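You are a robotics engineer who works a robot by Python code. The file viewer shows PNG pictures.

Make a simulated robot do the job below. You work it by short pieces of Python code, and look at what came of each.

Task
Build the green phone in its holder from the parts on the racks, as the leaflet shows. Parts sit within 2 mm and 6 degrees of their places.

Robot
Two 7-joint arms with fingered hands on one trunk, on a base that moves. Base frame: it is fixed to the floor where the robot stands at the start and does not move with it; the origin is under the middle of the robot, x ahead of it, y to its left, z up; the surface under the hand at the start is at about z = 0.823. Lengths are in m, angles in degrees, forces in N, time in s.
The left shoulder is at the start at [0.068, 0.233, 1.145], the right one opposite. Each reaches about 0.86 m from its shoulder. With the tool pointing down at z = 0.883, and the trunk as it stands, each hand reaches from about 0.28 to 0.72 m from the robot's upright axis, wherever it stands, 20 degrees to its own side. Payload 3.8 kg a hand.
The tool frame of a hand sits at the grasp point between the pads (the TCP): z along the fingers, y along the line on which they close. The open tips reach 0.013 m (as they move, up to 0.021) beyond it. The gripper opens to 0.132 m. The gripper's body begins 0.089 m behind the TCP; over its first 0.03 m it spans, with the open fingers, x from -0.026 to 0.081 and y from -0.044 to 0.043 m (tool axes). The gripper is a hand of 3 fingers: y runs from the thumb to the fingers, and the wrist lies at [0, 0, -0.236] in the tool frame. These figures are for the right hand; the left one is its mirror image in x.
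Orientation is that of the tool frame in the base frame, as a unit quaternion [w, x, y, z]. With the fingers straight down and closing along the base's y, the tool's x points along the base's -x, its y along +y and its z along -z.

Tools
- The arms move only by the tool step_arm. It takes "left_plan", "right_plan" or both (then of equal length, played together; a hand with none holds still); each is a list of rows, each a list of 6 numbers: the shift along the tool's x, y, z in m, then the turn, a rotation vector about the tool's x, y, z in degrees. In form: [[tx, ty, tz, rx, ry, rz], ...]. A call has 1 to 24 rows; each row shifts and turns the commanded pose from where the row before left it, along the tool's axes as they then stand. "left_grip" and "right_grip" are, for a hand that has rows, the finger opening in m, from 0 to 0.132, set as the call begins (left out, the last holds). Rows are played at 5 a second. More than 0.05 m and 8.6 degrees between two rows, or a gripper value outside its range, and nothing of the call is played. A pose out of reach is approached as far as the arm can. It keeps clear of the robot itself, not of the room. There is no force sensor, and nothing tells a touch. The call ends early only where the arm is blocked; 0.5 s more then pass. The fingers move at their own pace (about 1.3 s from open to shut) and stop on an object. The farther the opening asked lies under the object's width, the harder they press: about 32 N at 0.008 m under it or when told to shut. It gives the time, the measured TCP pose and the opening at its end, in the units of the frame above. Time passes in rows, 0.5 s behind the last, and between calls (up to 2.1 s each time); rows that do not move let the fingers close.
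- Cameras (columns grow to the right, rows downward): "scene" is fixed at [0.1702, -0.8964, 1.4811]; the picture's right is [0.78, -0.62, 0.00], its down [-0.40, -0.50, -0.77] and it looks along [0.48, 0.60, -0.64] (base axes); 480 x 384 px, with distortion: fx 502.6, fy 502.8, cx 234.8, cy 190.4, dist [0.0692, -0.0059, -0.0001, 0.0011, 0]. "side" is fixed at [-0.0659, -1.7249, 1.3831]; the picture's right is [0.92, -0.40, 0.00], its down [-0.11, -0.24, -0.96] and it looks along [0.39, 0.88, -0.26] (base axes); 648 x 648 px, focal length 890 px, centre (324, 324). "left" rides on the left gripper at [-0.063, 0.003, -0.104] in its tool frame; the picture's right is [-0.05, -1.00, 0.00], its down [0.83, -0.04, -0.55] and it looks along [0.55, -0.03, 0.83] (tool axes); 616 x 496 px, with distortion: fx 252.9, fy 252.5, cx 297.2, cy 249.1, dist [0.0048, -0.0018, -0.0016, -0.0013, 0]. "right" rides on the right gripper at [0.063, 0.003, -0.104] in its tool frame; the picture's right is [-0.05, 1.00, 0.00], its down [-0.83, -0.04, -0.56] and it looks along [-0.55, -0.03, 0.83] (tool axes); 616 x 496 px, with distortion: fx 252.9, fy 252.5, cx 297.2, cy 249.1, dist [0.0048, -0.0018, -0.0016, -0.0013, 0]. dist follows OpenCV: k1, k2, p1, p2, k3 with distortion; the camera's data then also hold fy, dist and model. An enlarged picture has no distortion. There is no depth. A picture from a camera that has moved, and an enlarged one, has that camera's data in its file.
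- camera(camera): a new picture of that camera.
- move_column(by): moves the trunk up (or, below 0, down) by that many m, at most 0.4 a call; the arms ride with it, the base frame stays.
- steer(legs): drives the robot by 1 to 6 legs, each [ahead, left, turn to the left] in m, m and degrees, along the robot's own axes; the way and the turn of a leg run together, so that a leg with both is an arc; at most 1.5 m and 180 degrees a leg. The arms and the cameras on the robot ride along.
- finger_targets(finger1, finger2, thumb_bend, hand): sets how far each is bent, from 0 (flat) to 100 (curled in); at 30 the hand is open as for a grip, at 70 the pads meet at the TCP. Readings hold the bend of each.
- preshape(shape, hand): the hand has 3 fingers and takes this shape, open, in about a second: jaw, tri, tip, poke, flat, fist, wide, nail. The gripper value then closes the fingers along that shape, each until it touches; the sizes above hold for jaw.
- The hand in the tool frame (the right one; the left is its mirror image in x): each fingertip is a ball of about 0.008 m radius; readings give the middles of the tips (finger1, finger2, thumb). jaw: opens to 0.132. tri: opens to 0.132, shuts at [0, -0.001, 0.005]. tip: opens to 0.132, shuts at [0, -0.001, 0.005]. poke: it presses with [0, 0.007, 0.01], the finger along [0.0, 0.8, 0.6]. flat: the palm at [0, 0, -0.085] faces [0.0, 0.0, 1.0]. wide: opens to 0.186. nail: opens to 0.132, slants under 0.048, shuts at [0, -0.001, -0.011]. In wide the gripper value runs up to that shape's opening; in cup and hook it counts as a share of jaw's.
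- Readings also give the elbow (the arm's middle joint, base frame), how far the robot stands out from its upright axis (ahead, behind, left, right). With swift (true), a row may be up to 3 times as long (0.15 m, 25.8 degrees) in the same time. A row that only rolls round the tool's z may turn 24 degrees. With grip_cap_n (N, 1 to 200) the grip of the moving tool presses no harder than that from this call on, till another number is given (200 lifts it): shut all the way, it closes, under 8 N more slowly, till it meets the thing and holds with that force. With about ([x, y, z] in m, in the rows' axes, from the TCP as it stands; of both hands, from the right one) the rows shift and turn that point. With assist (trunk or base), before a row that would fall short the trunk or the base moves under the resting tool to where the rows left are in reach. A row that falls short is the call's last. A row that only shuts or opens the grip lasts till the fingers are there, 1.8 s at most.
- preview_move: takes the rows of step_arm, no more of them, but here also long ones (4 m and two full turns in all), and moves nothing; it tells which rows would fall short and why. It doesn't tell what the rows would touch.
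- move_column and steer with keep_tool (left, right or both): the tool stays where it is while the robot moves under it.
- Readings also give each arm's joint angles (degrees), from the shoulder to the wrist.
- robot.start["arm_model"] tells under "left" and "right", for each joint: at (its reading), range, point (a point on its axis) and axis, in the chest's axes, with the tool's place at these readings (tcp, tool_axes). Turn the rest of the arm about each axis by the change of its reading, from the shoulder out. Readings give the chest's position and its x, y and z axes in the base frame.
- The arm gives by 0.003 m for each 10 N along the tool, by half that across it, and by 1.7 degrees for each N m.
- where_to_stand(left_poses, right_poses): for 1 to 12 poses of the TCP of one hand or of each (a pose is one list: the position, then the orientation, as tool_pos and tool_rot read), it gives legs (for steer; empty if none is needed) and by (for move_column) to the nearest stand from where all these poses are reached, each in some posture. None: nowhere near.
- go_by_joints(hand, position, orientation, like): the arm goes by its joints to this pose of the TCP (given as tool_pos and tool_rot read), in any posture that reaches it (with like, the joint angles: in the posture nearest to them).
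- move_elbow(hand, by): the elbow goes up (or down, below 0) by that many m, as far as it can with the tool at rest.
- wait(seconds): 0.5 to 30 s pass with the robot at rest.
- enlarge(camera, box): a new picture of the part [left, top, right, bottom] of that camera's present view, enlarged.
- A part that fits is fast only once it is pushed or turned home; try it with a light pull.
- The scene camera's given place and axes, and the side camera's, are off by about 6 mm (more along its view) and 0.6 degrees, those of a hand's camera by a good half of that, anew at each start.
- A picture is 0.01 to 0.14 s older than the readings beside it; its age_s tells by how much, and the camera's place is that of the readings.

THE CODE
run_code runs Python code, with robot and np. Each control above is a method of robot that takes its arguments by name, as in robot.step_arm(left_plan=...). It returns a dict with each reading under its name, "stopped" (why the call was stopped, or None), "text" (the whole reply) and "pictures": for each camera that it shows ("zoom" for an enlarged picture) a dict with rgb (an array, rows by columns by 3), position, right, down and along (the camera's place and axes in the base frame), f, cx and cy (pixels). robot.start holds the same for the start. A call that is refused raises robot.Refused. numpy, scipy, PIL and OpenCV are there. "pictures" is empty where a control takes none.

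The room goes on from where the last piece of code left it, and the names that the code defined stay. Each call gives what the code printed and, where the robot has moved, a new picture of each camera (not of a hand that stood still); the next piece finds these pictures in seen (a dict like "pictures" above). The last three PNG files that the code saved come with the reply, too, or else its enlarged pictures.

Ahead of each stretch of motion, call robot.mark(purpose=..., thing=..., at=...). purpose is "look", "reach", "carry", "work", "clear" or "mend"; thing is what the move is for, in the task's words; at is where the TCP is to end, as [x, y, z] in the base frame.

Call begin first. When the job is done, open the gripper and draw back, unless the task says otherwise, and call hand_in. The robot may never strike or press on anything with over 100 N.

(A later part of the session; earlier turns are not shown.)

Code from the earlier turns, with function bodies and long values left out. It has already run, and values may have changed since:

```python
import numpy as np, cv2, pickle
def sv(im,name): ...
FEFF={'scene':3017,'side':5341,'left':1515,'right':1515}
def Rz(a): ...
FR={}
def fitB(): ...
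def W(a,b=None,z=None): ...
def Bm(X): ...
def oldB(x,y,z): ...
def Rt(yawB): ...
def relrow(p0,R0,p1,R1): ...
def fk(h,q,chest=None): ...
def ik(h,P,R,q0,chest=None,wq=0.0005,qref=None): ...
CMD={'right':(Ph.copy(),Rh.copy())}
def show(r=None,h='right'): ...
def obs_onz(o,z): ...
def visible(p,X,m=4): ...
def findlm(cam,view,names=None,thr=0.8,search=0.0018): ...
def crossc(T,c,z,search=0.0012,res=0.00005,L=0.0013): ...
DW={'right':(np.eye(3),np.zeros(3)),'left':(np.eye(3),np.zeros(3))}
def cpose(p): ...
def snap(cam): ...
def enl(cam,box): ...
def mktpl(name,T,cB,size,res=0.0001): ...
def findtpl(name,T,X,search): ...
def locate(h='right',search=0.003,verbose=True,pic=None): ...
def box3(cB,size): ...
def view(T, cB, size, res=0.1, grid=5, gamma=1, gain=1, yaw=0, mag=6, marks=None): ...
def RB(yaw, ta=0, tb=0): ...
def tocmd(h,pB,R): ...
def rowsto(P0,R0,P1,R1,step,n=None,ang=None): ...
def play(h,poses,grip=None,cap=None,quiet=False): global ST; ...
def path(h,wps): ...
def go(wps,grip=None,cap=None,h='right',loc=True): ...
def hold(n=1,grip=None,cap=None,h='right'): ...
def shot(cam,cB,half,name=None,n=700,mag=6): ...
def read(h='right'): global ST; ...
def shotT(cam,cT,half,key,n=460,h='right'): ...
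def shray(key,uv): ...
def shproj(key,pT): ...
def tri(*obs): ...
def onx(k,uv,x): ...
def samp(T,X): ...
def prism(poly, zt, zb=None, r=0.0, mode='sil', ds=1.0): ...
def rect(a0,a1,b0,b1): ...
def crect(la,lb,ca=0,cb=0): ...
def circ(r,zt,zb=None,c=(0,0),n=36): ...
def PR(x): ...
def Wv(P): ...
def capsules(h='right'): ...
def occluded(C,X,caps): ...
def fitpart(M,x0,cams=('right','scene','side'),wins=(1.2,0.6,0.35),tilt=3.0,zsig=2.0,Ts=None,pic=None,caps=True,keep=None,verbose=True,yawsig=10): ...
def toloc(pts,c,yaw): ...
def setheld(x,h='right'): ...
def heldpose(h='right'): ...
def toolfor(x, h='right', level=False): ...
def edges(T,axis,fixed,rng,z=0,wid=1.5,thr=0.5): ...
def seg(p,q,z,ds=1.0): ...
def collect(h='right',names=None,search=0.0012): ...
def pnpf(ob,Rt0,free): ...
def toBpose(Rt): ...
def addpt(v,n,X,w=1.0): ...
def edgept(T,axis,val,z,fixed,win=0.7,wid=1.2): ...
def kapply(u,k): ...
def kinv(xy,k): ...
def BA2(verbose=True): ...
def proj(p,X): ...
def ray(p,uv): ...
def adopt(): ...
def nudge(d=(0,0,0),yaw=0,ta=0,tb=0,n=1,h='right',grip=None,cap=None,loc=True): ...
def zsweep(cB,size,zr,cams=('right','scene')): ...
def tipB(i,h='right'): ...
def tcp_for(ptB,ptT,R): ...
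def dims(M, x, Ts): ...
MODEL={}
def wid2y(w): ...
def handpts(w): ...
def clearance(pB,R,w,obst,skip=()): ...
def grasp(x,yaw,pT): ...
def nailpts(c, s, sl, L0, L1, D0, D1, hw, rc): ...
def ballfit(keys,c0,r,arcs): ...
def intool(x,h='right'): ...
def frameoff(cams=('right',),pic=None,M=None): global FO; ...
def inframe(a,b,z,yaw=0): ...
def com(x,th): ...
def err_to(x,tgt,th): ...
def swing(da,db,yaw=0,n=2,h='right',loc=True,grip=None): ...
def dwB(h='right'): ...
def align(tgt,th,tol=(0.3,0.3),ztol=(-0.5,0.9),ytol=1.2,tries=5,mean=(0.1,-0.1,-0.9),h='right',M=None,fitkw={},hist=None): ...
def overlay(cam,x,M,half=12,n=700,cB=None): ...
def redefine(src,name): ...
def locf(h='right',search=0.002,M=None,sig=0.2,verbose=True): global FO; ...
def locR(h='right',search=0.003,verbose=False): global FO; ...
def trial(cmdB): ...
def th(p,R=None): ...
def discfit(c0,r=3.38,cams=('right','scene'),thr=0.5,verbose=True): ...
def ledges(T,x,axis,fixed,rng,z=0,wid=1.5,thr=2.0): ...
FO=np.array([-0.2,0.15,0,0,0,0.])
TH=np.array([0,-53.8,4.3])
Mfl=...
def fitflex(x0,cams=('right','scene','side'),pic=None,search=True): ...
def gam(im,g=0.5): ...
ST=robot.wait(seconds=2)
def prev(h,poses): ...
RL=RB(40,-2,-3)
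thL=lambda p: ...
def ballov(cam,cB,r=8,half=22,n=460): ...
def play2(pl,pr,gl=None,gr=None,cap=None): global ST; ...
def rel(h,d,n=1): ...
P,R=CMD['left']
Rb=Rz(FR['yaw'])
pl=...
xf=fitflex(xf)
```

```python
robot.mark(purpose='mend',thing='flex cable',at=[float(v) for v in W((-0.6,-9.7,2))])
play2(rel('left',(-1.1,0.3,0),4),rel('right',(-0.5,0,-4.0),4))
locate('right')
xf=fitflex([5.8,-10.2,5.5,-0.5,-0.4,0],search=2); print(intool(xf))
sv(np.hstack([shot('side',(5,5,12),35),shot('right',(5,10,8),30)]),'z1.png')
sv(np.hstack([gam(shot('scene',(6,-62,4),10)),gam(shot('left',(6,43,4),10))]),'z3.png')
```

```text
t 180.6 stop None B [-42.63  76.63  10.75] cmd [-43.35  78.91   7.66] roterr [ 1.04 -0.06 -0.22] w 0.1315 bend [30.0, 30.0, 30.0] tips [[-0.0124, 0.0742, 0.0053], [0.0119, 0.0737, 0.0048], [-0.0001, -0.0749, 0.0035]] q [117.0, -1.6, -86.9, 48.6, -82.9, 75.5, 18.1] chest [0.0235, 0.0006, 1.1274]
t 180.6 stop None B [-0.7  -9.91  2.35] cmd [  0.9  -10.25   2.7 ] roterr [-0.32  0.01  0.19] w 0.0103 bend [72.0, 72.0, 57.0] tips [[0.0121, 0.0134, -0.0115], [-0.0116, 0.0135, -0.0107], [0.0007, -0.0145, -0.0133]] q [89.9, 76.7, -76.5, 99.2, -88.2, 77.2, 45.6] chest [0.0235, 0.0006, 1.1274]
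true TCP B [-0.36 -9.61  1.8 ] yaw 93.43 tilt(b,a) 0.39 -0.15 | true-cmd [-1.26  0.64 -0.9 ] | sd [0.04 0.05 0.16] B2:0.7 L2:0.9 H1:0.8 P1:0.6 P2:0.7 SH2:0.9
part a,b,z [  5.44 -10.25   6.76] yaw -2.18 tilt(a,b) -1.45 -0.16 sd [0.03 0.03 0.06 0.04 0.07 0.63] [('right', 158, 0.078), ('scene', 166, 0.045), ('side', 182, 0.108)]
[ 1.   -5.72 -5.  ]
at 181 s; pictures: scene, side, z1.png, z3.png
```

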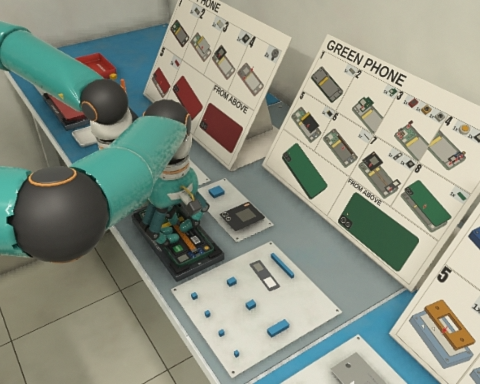

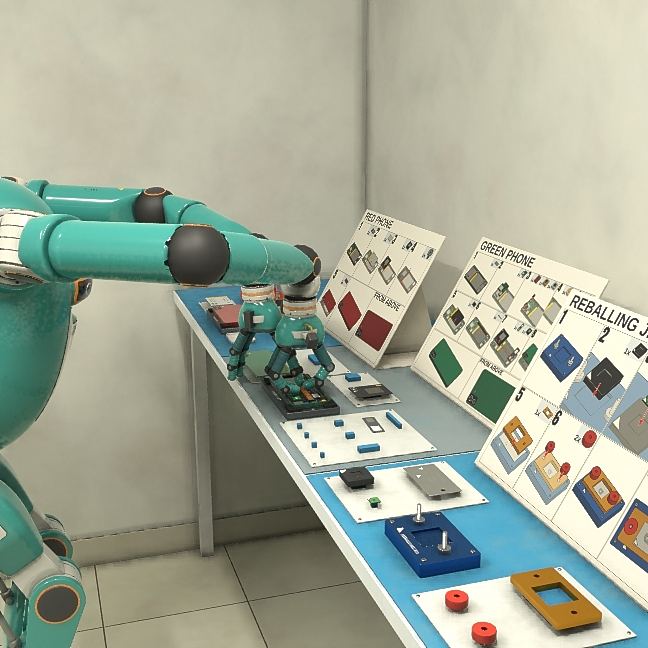

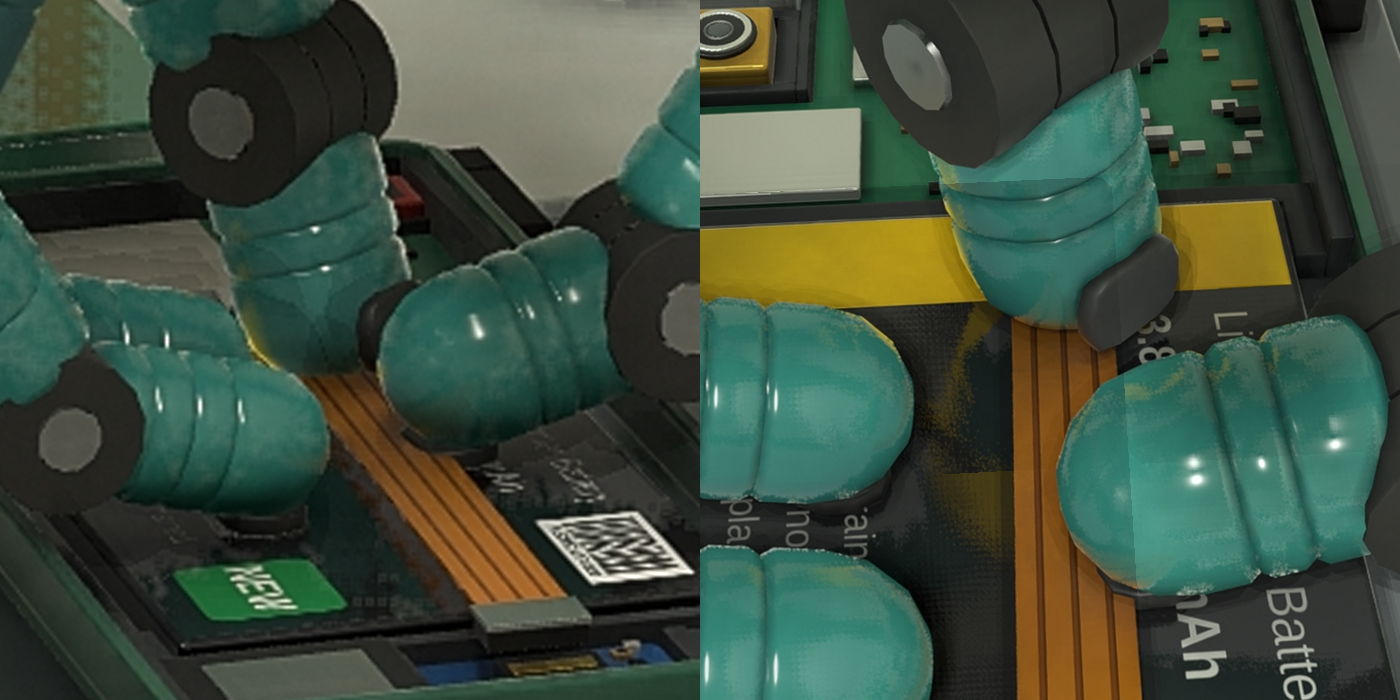

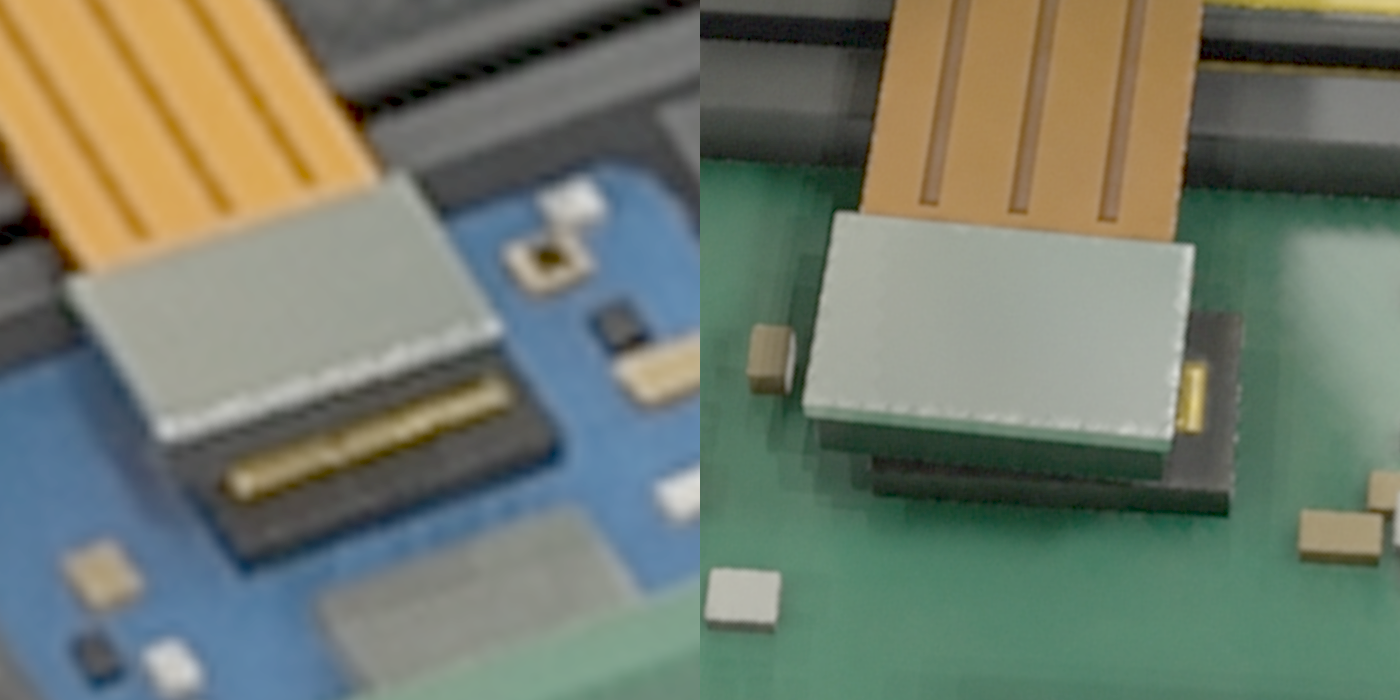

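```python
robot.mark(purpose='mend',thing='flex cable',at=[float(v) for v in W((4,-27.6,2.2))])
nudge((4.5,-18,0.3),n=9)
xf=fitflex([5.8,-10.2,5.5,-0.8,-0.4,0],search=2); print(intool(xf))
sv(np.hstack([shot('side',(5,-10,12),45),shot('right',(5,-10,8),45)]),'z1.png')
sv(np.hstack([gam(shot('right',(11,-27,7),10)),gam(shot('side',(11,-27,7),8))]),'z2.png')
sv(np.hstack([gam(shot('right',(6,-62,4),10)),gam(shot('left',(6,43,4),10))]),'z3.png')
```

```text
t 182.8 stop None B [  2.56 -27.77   1.65] cmd [  5.4  -28.25   3.  ] roterr [-0.32  0.01  0.19] w 0.0104 bend [72.0, 72.0, 57.0] tips [[0.0121, 0.0134, -0.0115], [-0.0116, 0.0135, -0.0107], [0.0003, -0.014, -0.0121]] q [89.1, 78.1, -76.2, 97.8, -87.7, 76.8, 42.5] chest [0.0234, 0.0007, 1.1274]
true TCP B [  3.66 -27.4    1.67] yaw 93.45 tilt(b,a) 0.31 -0.12 | true-cmd [-1.74  0.85 -1.33] | sd [0.04 0.03 0.06] S1:1.1 B2:1.1 L2:1.1 H1:0.4 P1:1.2 P2:0.3 SH2:0.6
part a,b,z [  4.74 -11.16   5.28] yaw -2.78 tilt(a,b) 0.10 0.49 sd [0.02 0.04 0.06 0.03 0.07 0.69] [('right', 175, 0.07), ('scene', 133, 0.061), ('side', 160, 0.112)]
[-16.14  -2.03  -3.65]
at 183 s; pictures: scene, right, side, z1.png, z2.png, z3.png
```

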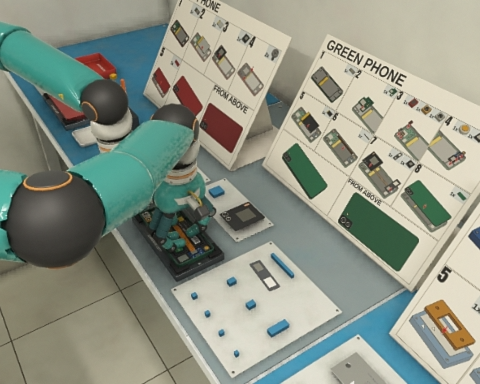

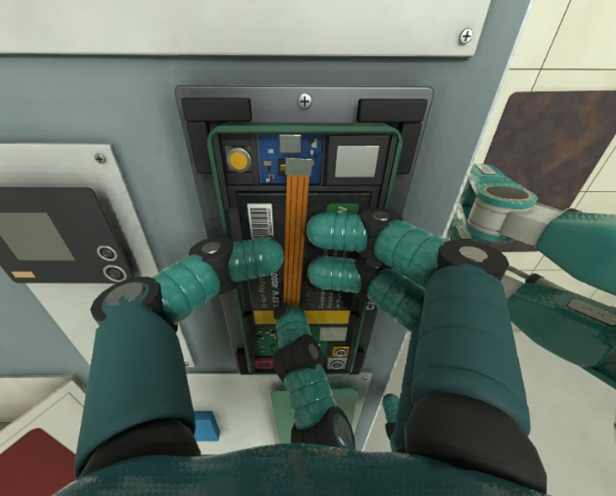

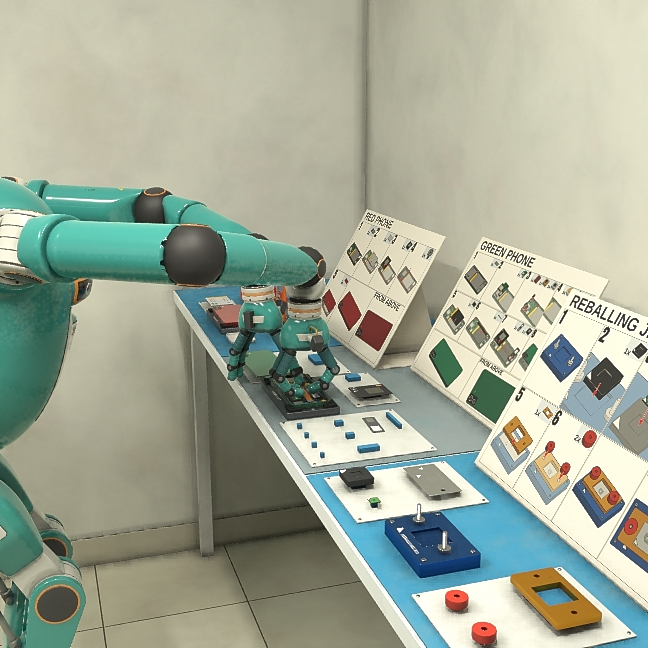

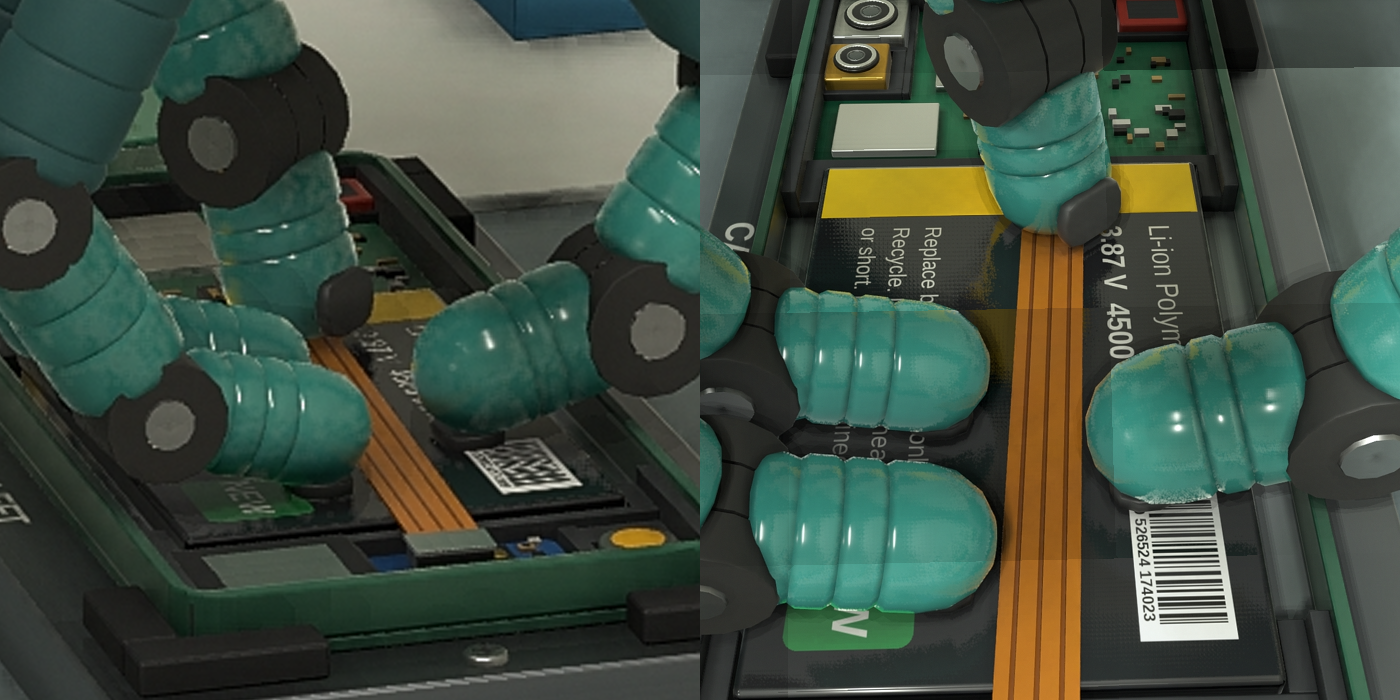

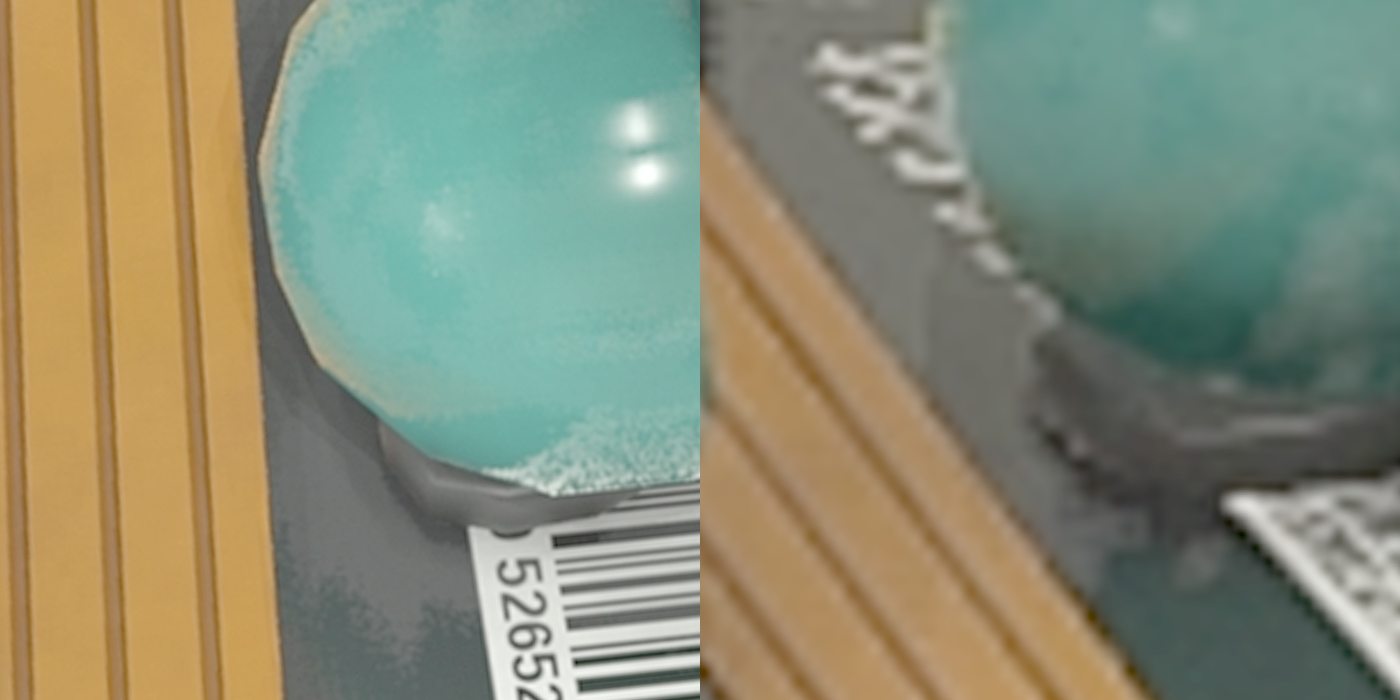

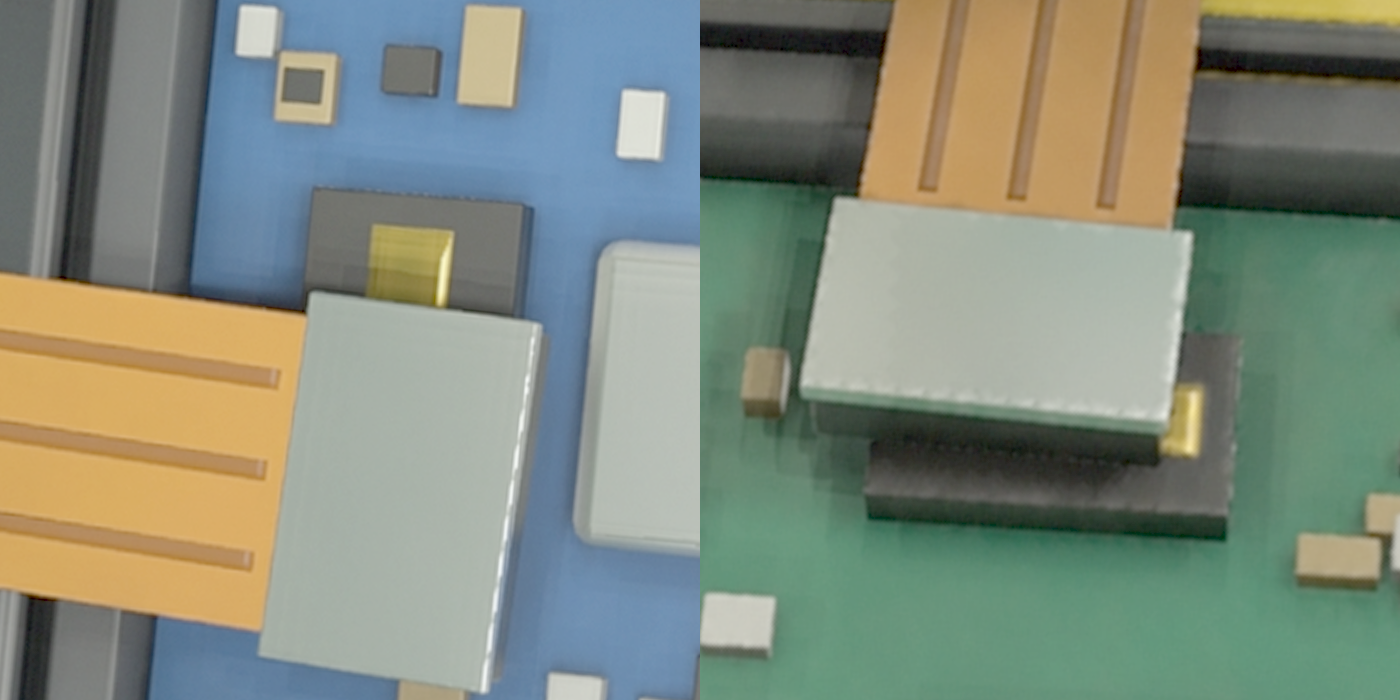

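```python
Rq=RB(90,0,1)
thq=lambda p:tcp_for(p,TH,Rq)
plug=lambda x,s:(PR(x)@np.array([0,53.0*s,0])+x[:3])
pm=plug(xf,-1); print(pm,plug(xf,1))
DW['right']=(DW['right'][0],Rz(FR['yaw'])@np.array([-1.3,0.5,-0.5])/1000)
tg=thq((pm[0],pm[1],17.5))
robot.mark(purpose='mend',thing='flex cable',at=[float(v) for v in W(tg)])
go([((2,-29,17),RB(93),16),((-12,-40,29),RB(92),22),(thq((pm[0]+8,pm[1]+4,24)),Rq,20),(tg,Rq,11)],grip=0.09,cap=200)
print('thumb',tipB(2))
locate('left',search=0.004); print('left thumb',tipB(2,'left'))
xf=fitflex(xf,cams=('right','scene','side','left'),search=0,pic='z1.png') if 'left' in FEFF else fitflex(xf,search=0,pic='z1.png')
print(FEFF)
c=tipB(2); sv(np.hstack([ballov('right',c,8.8),ballov('side',c,8.8),ballov('scene',c,8.8)]),'z2.png')
```

```text
[  2.16414539 -64.09989551   5.21515548] [ 7.30683924 41.77519556  5.34853619]
t 184.3 stop None B [-53.46 -63.53  23.25] cmd [-50.25 -64.6   23.24] roterr [ 0.11  0.06 -0.25] w 0.0909 bend [43.0, 43.0, 43.0] tips [[0.0124, 0.0534, 0.0052], [-0.0119, 0.053, 0.0064], [0.0003, -0.0543, 0.0039]] q [88.6, 90.6, -76.7, 110.6, -85.2, 75.2, 46.1] chest [0.0241, 0.0003, 1.1257]
true TCP B [-52.21 -62.91  22.94] yaw 90.34 tilt(b,a) 0.56 0.03 | true-cmd [-1.96  1.69 -0.29] | sd [0.04 0.05 0.12] S1:0.9 B2:1.2 L2:1.0 H1:0.4 P2:1.9 T1:1.0 T2:0.5
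thumb [  2.04711372 -62.88145222  18.51333373]
true TCP B [-42.09  77.06  11.14] yaw 39.72 tilt(b,a) -3.06 -2.16 | true-cmd [ 1.26 -1.84  3.48] | sd [0.12 0.13 0.19] L2:0.1 T1:0.1
left thumb [ 5.97237266 19.52407011 12.3699336 ]
part a,b,z [  4.56 -11.08   5.33] yaw -2.73 tilt(a,b) 0.15 1.10 sd [0.03 0.05 0.04 0.04 0.08 0.54] [('right', 138, 0.077), ('scene', 113, 0.106), ('side', 174, 0.141), ('left', 132, 0.082)]
{'scene': 3017, 'side': 5341, 'left': 1515, 'right': 1515}
at 184 s; pictures: scene, right, side, z1.png, z2.png
```

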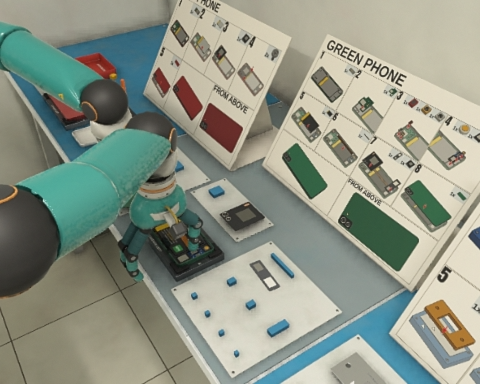

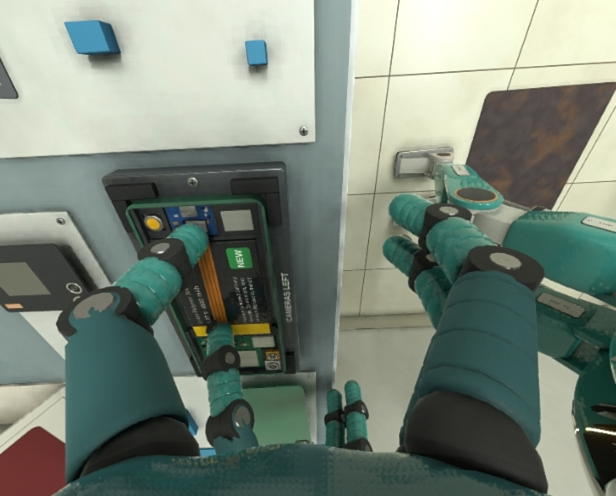

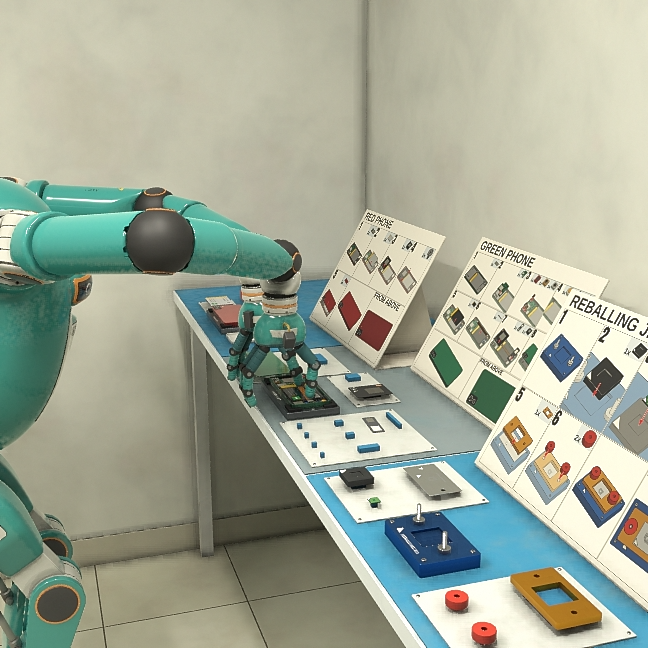

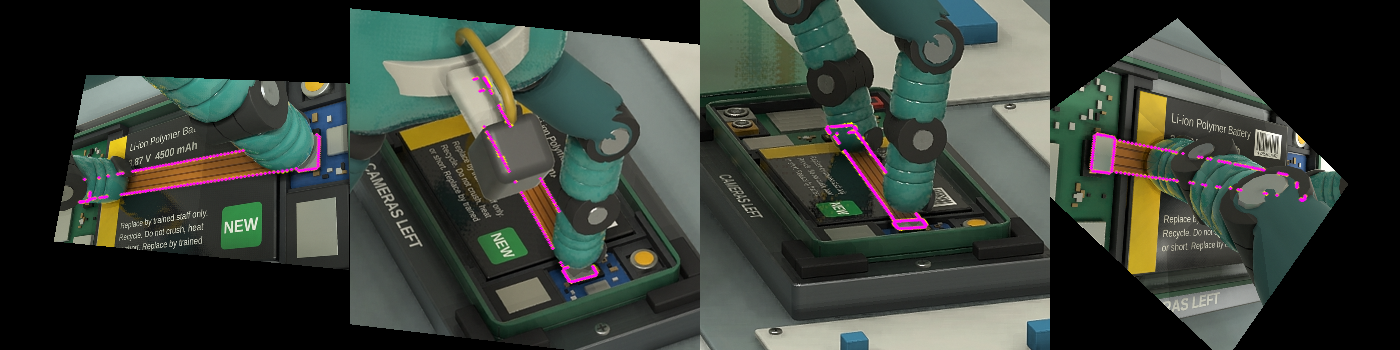

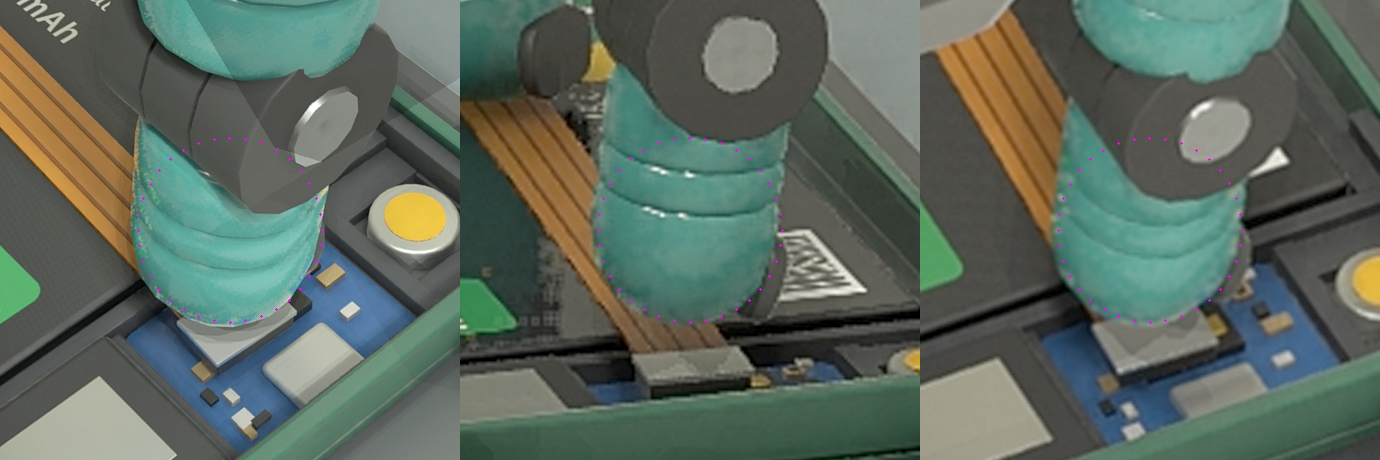

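```python
robot.mark(purpose='mend',thing='flex cable',at=[float(v) for v in W(thq((5.6,-62,13.8)))])
def rels(h,ds):
    P,R=CMD[h]; return [(P+Rz(FR['yaw'])@(np.array(d)/1000.),R) for d in ds]
pr=rels('right',[(0,-0.6,-2),(0,-0.8,-3.8),(0,-0.8,-5),(0,-0.8,-6.2),(0,-0.8,-6.2),(1.2,-0.4,-6.2),(2.4,0,-6.2),(3.6,0.4,-6.2)])
pl=rels('left',[(0,0,0),(0,0,0),(0,0,0),(0,0,0.7),(0,0,1.4),(0,0.2,2.1),(0,0.4,2.1),(0,0.5,2.1)])
play2(pl,pr)
locate('right'); locate('left',search=0.004); print('thumbs',tipB(2),tipB(2,'left'))
xf=fitflex([5.5,-10.4,5.3,-0.3,0,0],cams=('right','side','left','scene'),search=2,pic='z1.png'); print(plug(xf,-1),plug(xf,1))
sv(np.hstack([gam(shot('side',(6,-62,4),10)),gam(shot('left',(6,43,4),10))]),'z3.png')
```

```text
t 186.3 stop None B [-44.66  77.83  10.55] cmd [-43.35  79.41   9.76] roterr [ 0.68 -0.05 -0.22] w 0.1318 bend [30.0, 30.0, 30.0] tips [[-0.0124, 0.0742, 0.0053], [0.0119, 0.0737, 0.0048], [-0.0001, -0.0749, 0.0035]] q [117.3, -1.8, -86.8, 48.1, -82.7, 76.1, 17.8] chest [0.0239, 0.0004, 1.1257]
t 186.3 stop None B [-48.87 -64.16  18.05] cmd [-46.65 -64.2   17.04] roterr [ 0.28  0.22 -0.09] w 0.0909 bend [43.0, 43.0, 43.0] tips [[0.0124, 0.0534, 0.0052], [-0.0119, 0.053, 0.0064], [0.0002, -0.0529, 0.0039]] q [88.0, 89.9, -76.8, 109.7, -85.8, 74.6, 46.0] chest [0.0239, 0.0004, 1.1257]
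true TCP B [-48.29 -63.68  16.92] yaw 90.24 tilt(b,a) 0.38 -0.04 | true-cmd [-1.63  0.52 -0.12] | sd [0.04 0.05 0.11] S1:1.0 B2:1.2 L2:0.6 H1:0.4 T1:0.7 T2:0.5 SH2:0.8
true TCP B [-42.58  77.93  11.45] yaw 39.97 tilt(b,a) -3.41 -2.43 | true-cmd [ 0.77 -1.47  1.69] | sd [0.07 0.07 0.18] B2:0.4 L2:0.4 T1:0.4 T2:0.6
thumbs [  4.58655661 -63.65800023  12.66949453] [ 5.73219514 20.61801141 13.24535992]
part a,b,z [  5.02 -10.7    5.31] yaw -1.13 tilt(a,b) -0.52 2.03 sd [0.05 0.07 0.11 0.07 0.13 0.48] [('right', 136, 0.063), ('side', 133, 0.18), ('left', 122, 0.105), ('scene', 117, 0.152)]
[  3.98910262 -63.68320519   5.82379286] [ 6.05224102 42.29174076  4.79700664]
at 186 s; pictures: scene, right, side, z1.png, z3.png
```

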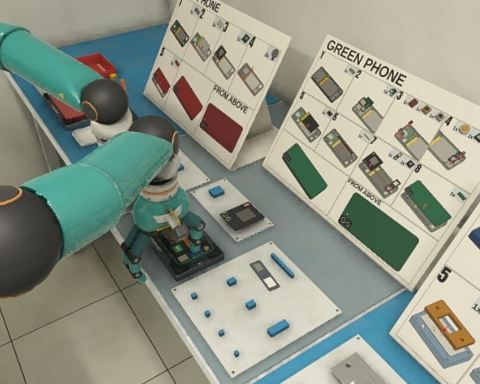

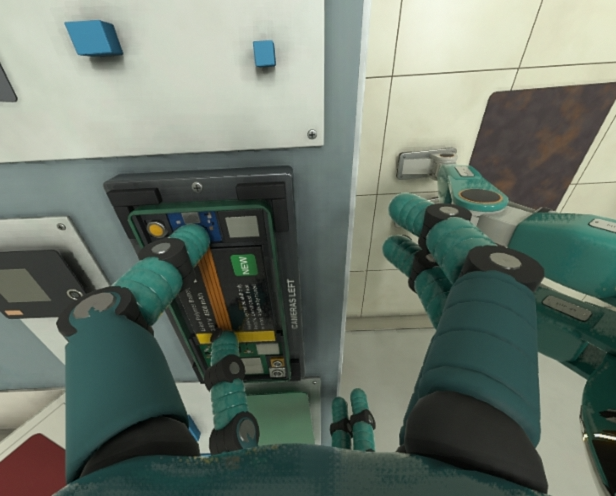

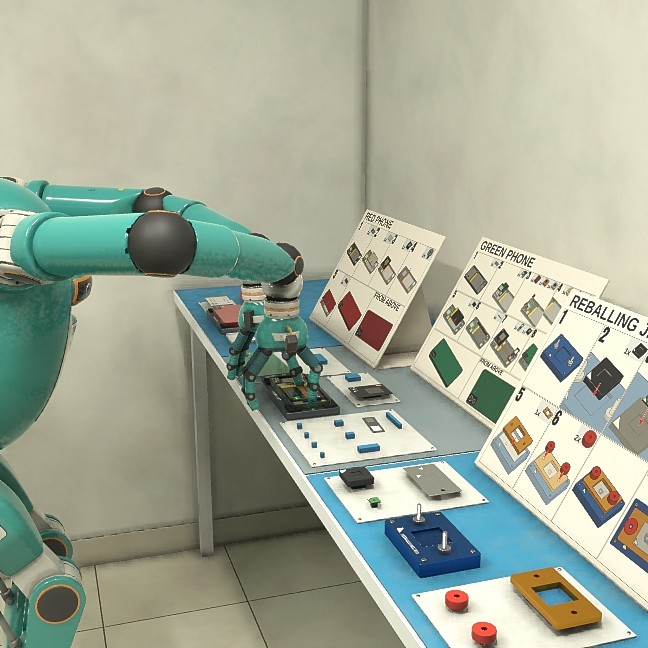

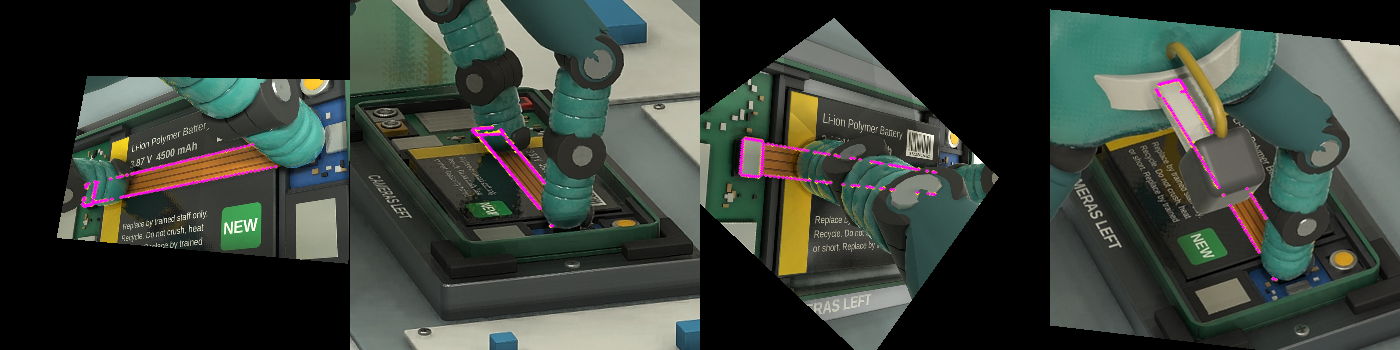

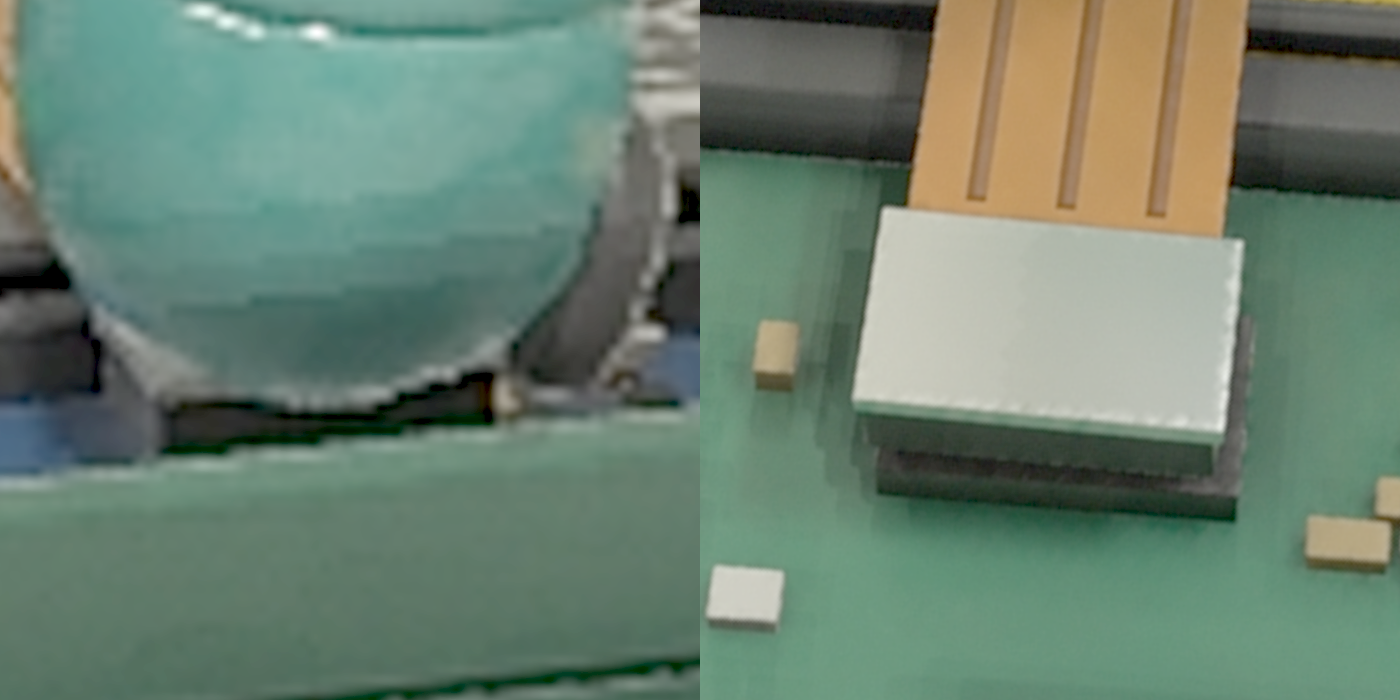

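```python
def ff(x0):
    keep=lambda c,M:{'left':M[:,1]>40,'right':M[:,1]<22,'side':M[:,1]<10,'scene':M[:,1]<-22}[c]
    x=np.array(x0,float); x[2]=5.28; x[4:]=0; best=None; Ts=None
    for da,dy in [(0,0),(.8,0),(-.8,0),(0,1),(0,-1)]:
        xx=fitpart(Mfl,x+[da,0,0,dy,0,0],cams=('right','side','left','scene'),Ts=Ts,tilt=1e-4,zsig=0.05,wins=(1.0,0.5,0.3),keep=keep,verbose=False); Ts=LASTTS
        R=PR(xx); sc=sum((np.abs(((L@R.T+xx[:3]-Y)*m).sum(1))<0.18).sum() for c,L,Y,m,sg in LASTD)
        if best is None or sc>best[0]: best=(sc,xx)
    x=fitpart(Mfl,best[1],Ts=Ts,tilt=1e-4,zsig=0.05,wins=(0.5,0.3),keep=keep); print('plugs',np.round(plug(x,-1),2),np.round(plug(x,1),2),'want (5.72,-63.02) (5.51,42.99)'); return x
xf=ff(xf)
e=np.array([5.72,-63.02])-plug(xf,-1)[:2]; eL=np.array([5.55,0])-[xf[0]-np.tan(np.radians(xf[3]))*(20.6-xf[1]),0]; print(e,eL)
robot.mark(purpose='mend',thing='flex cable',at=[float(v) for v in W(thq((6.2,-63,12.8)))])
play2(rel('left',(eL[0],e[1],0),2),rel('right',(e[0]+0.1,e[1]+0.1,0),2))
locate('right'); locate('left',search=0.004); print('thumbs',tipB(2),tipB(2,'left'))
xf=ff([5.6,-10.1,5.28,0,0,0])
sv(np.hstack([gam(shot('side',(6,-62,4),10)),gam(shot('left',(6,43,4),10))]),'z3.png')
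```

```text
part a,b,z [  5.12 -10.35   5.26] yaw -0.95 tilt(a,b) 0.00 0.00 sd [0.03 0.11 0.04 0.05 0.   0.  ] [('right', 81, 0.096), ('side', 57, 0.06), ('left', 60, 0.105), ('scene', 21, 0.098)]
plugs [  4.23 -63.34   5.26] [ 6.   42.64  5.26] want (5.72,-63.02) (5.51,42.99)
[1.48618294 0.3229217 ] [-0.08037051  0.        ]
t 187.0 stop None B [-44.72  78.33  10.35] cmd [-43.43  79.73   9.76] roterr [ 0.68 -0.05 -0.22] w 0.1319 bend [30.0, 30.0, 30.0] tips [[-0.0124, 0.0742, 0.0053], [0.0119, 0.0737, 0.0048], [-0.0001, -0.0749, 0.0035]] q [117.3, -1.6, -86.8, 48.5, -82.7, 76.0, 18.0] chest [0.024, 0.0004, 1.1257]
t 187.0 stop None B [-46.81 -63.64  18.15] cmd [-45.07 -63.78  17.04] roterr [ 0.28  0.06 -0.09] w 0.0912 bend [43.0, 43.0, 43.0] tips [[0.0124, 0.0534, 0.0052], [-0.0119, 0.053, 0.0064], [0.0006, -0.0548, 0.0045]] q [88.1, 89.7, -76.8, 109.3, -85.8, 74.7, 45.7] chest [0.024, 0.0004, 1.1257]
true TCP B [-46.05 -63.48  17.04] yaw 90.28 tilt(b,a) 0.42 -0.02 | true-cmd [-0.98  0.3  -0.  ] | sd [0.06 0.05 0.12] S1:4.5 B2:1.6 L2:0.9 H1:0.7 T1:1.4 T2:1.6 SH2:1.7
true TCP B [-42.65  78.67  10.97] yaw 40.06 tilt(b,a) -3.43 -2.50 | true-cmd [ 0.78 -1.06  1.21] | sd [0.07 0.07 0.17] B2:0.1 L2:0.1 T1:0.2 T2:0.1
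thumbs [  8.71685636 -63.81895936  12.13601885] [ 5.75240021 21.43297039 12.86829481]
part a,b,z [ 6.92 -9.68  4.87] yaw 1.59 tilt(a,b) -0.00 0.00 sd [0.03 0.06 0.03 0.05 0.   0.  ] [('right', 82, 0.082), ('side', 59, 0.104), ('left', 60, 0.06), ('scene', 19, 0.044)]
plugs [  8.39 -62.65   4.87] [ 5.44 43.3   4.87] want (5.72,-63.02) (5.51,42.99)
at 188 s; pictures: scene, side, z3.png
```

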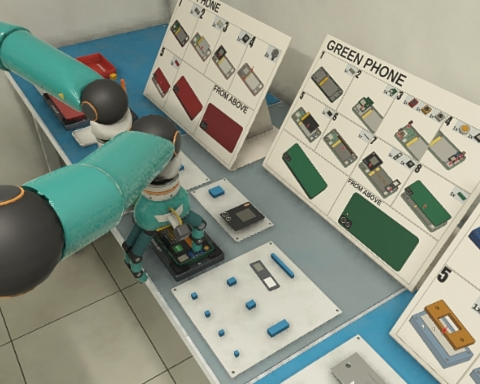

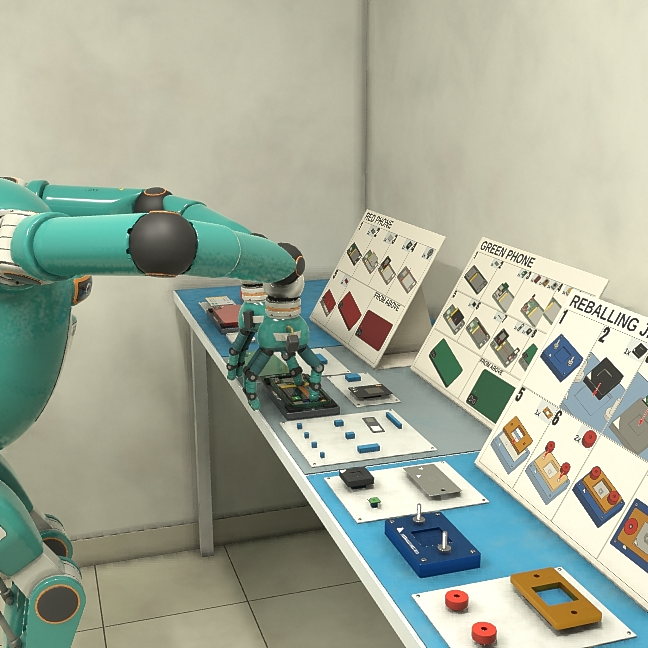

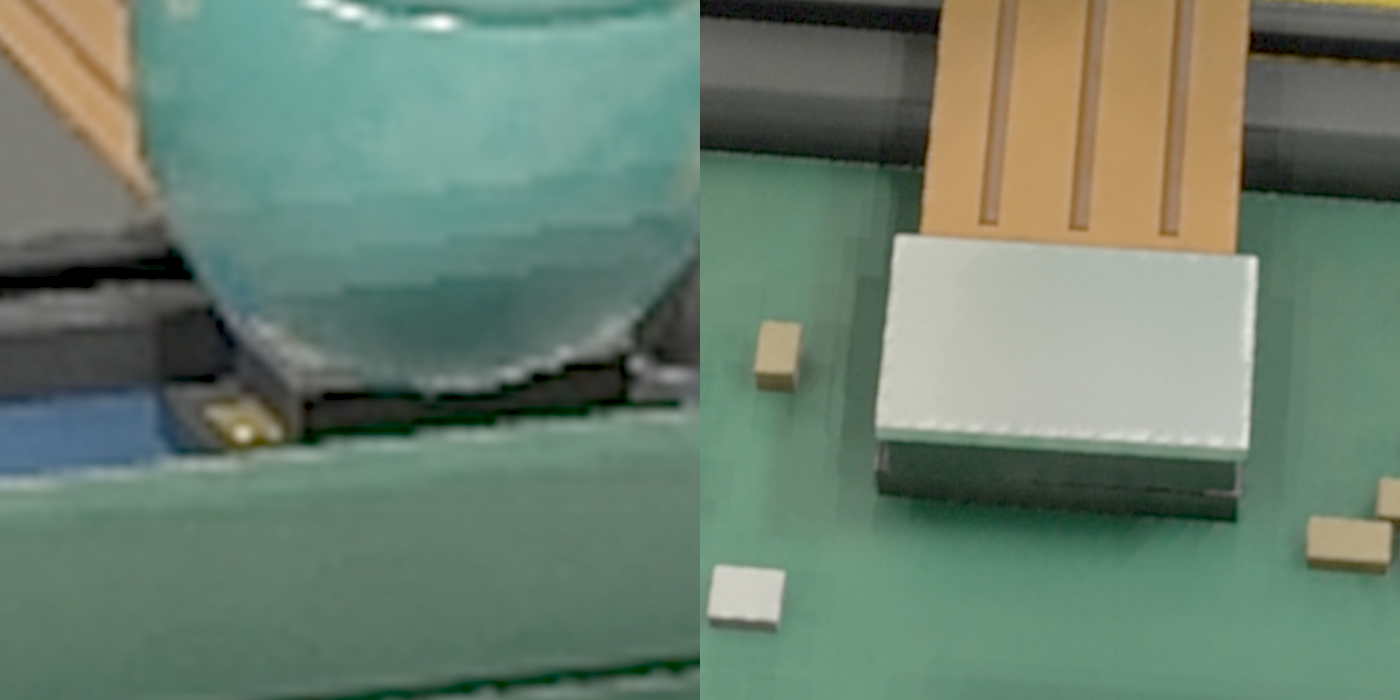

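```python
robot.mark(purpose='mend',thing='flex cable',at=[float(v) for v in W(thq((6.2,-63.8,12.6)))])
nudge((-2.0,-0.1,0),n=3)
locate('left',search=0.004); print('thumbs',tipB(2),tipB(2,'left'))
xf=ff([5.9,-9.8,5.28,0.4,0,0])
sv(np.hstack([gam(shot('side',(6,-62,4),10)),gam(shot('left',(6,43,4),10))]),'z3.png')
```

```text
t 188.9 stop None B [-48.82 -62.74  17.35] cmd [-47.07 -63.88  17.04] roterr [ 0.28  0.06 -0.09] w 0.0916 bend [43.0, 43.0, 42.0] tips [[0.0124, 0.0534, 0.0052], [-0.0119, 0.053, 0.0064], [-0.0005, -0.055, 0.0036]] q [88.0, 89.8, -76.8, 109.6, -85.8, 74.6, 45.8] chest [0.0243, 0.0003, 1.1257]
true TCP B [-47.42 -63.53  16.84] yaw 90.31 tilt(b,a) 0.37 0.03 | true-cmd [-0.35  0.35 -0.2 ] | sd [0.04 0.04 0.11] S1:0.7 B2:1.0 L2:0.6 H1:0.4 T1:0.8 T2:0.4 SH2:0.7
true TCP B [-42.59  78.58  10.65] yaw 40.04 tilt(b,a) -3.39 -2.49 | true-cmd [ 0.84 -1.15  0.9 ] | sd [0.07 0.07 0.17] B2:0.1 L2:0.0 T1:0.1 T2:0.1
thumbs [  7.5566328  -62.72370206  12.88513835] [ 5.7908275  21.31955968 12.5039454 ]
part a,b,z [ 6.62 -9.68  5.13] yaw 1.33 tilt(a,b) 0.00 0.00 sd [0.03 0.06 0.03 0.05 0.   0.  ] [('right', 81, 0.095), ('side', 63, 0.1), ('left', 60, 0.058), ('scene', 22, 0.065)]
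plugs [  7.85 -62.67   5.13] [ 5.39 43.3   5.13] want (5.72,-63.02) (5.51,42.99)
at 189 s; pictures: scene, side, z3.png
```

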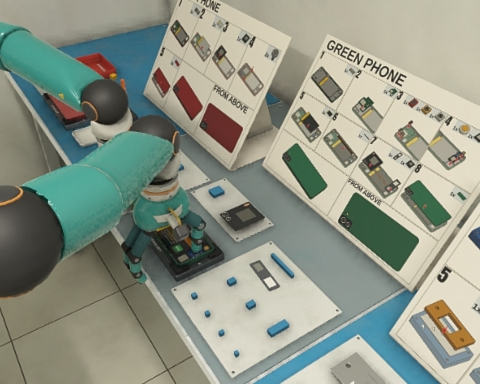

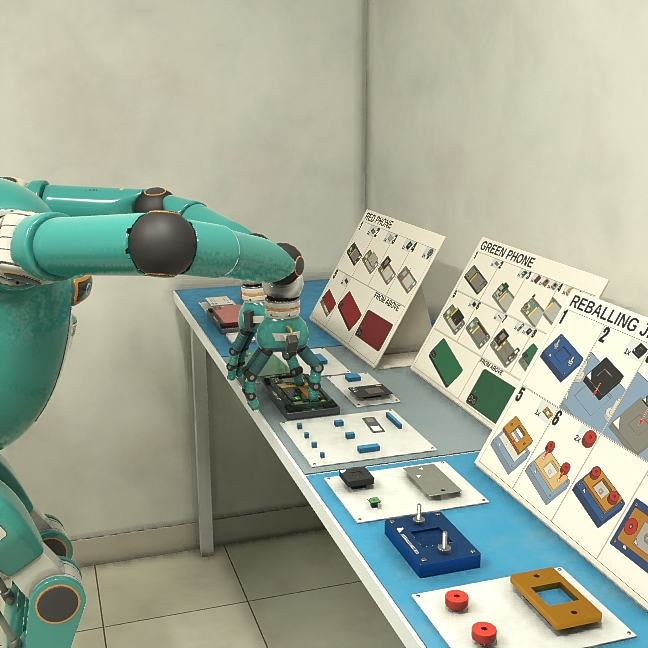

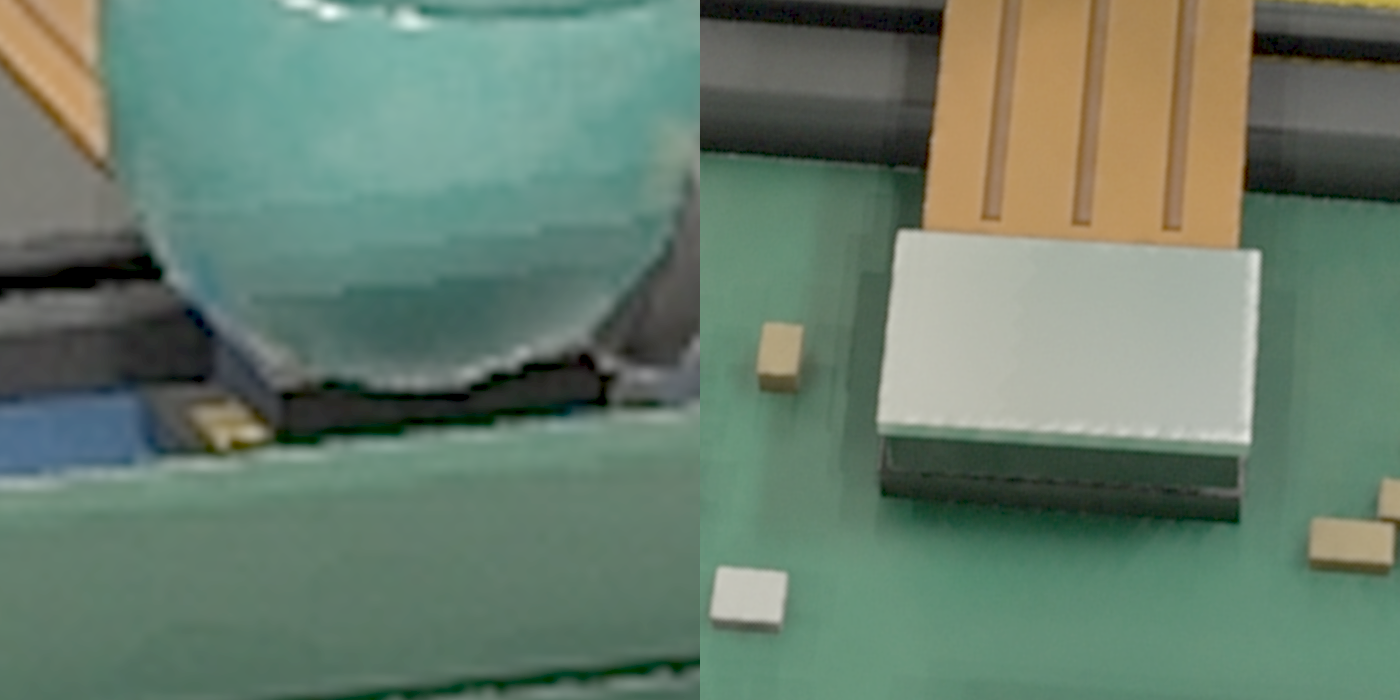

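```python
print('FO before',FO)
FO_old=FO.copy()
locf(sig=1.0,pic='z1.png')
sv(np.hstack([gam(shot('right',(6,-64,4),22)),gam(shot('scene',(6,-64,4),22))]),'z2.png')
sv(np.hstack([gam(shot('side',(6,-64,4),22)),gam(shot('side',(6,-20,4),50))]),'z3.png')
print([k for k in MODEL])
```

```text
FO before [-0.2   0.15  0.    0.    0.    0.  ]
locf TCP B [-47.48 -63.56  16.7 ] yaw 90.30 tilt(b,a) 0.27 0.13 | true-cmd [-0.41  0.31 -0.33] | sd [0.04 0.04 0.08] FO [-0.14  0.59 -0.09] S1:1.0 B2:0.3 L2:1.5 H1:1.4 T1:1.0 T2:0.4 SH2:3.3 edges 242 0.048
['red', 'gold', 'silv', 'mot', 'spk', 'sub', 'bat', 'flex']
at 189 s; pictures: z1.png, z2.png, z3.png
```

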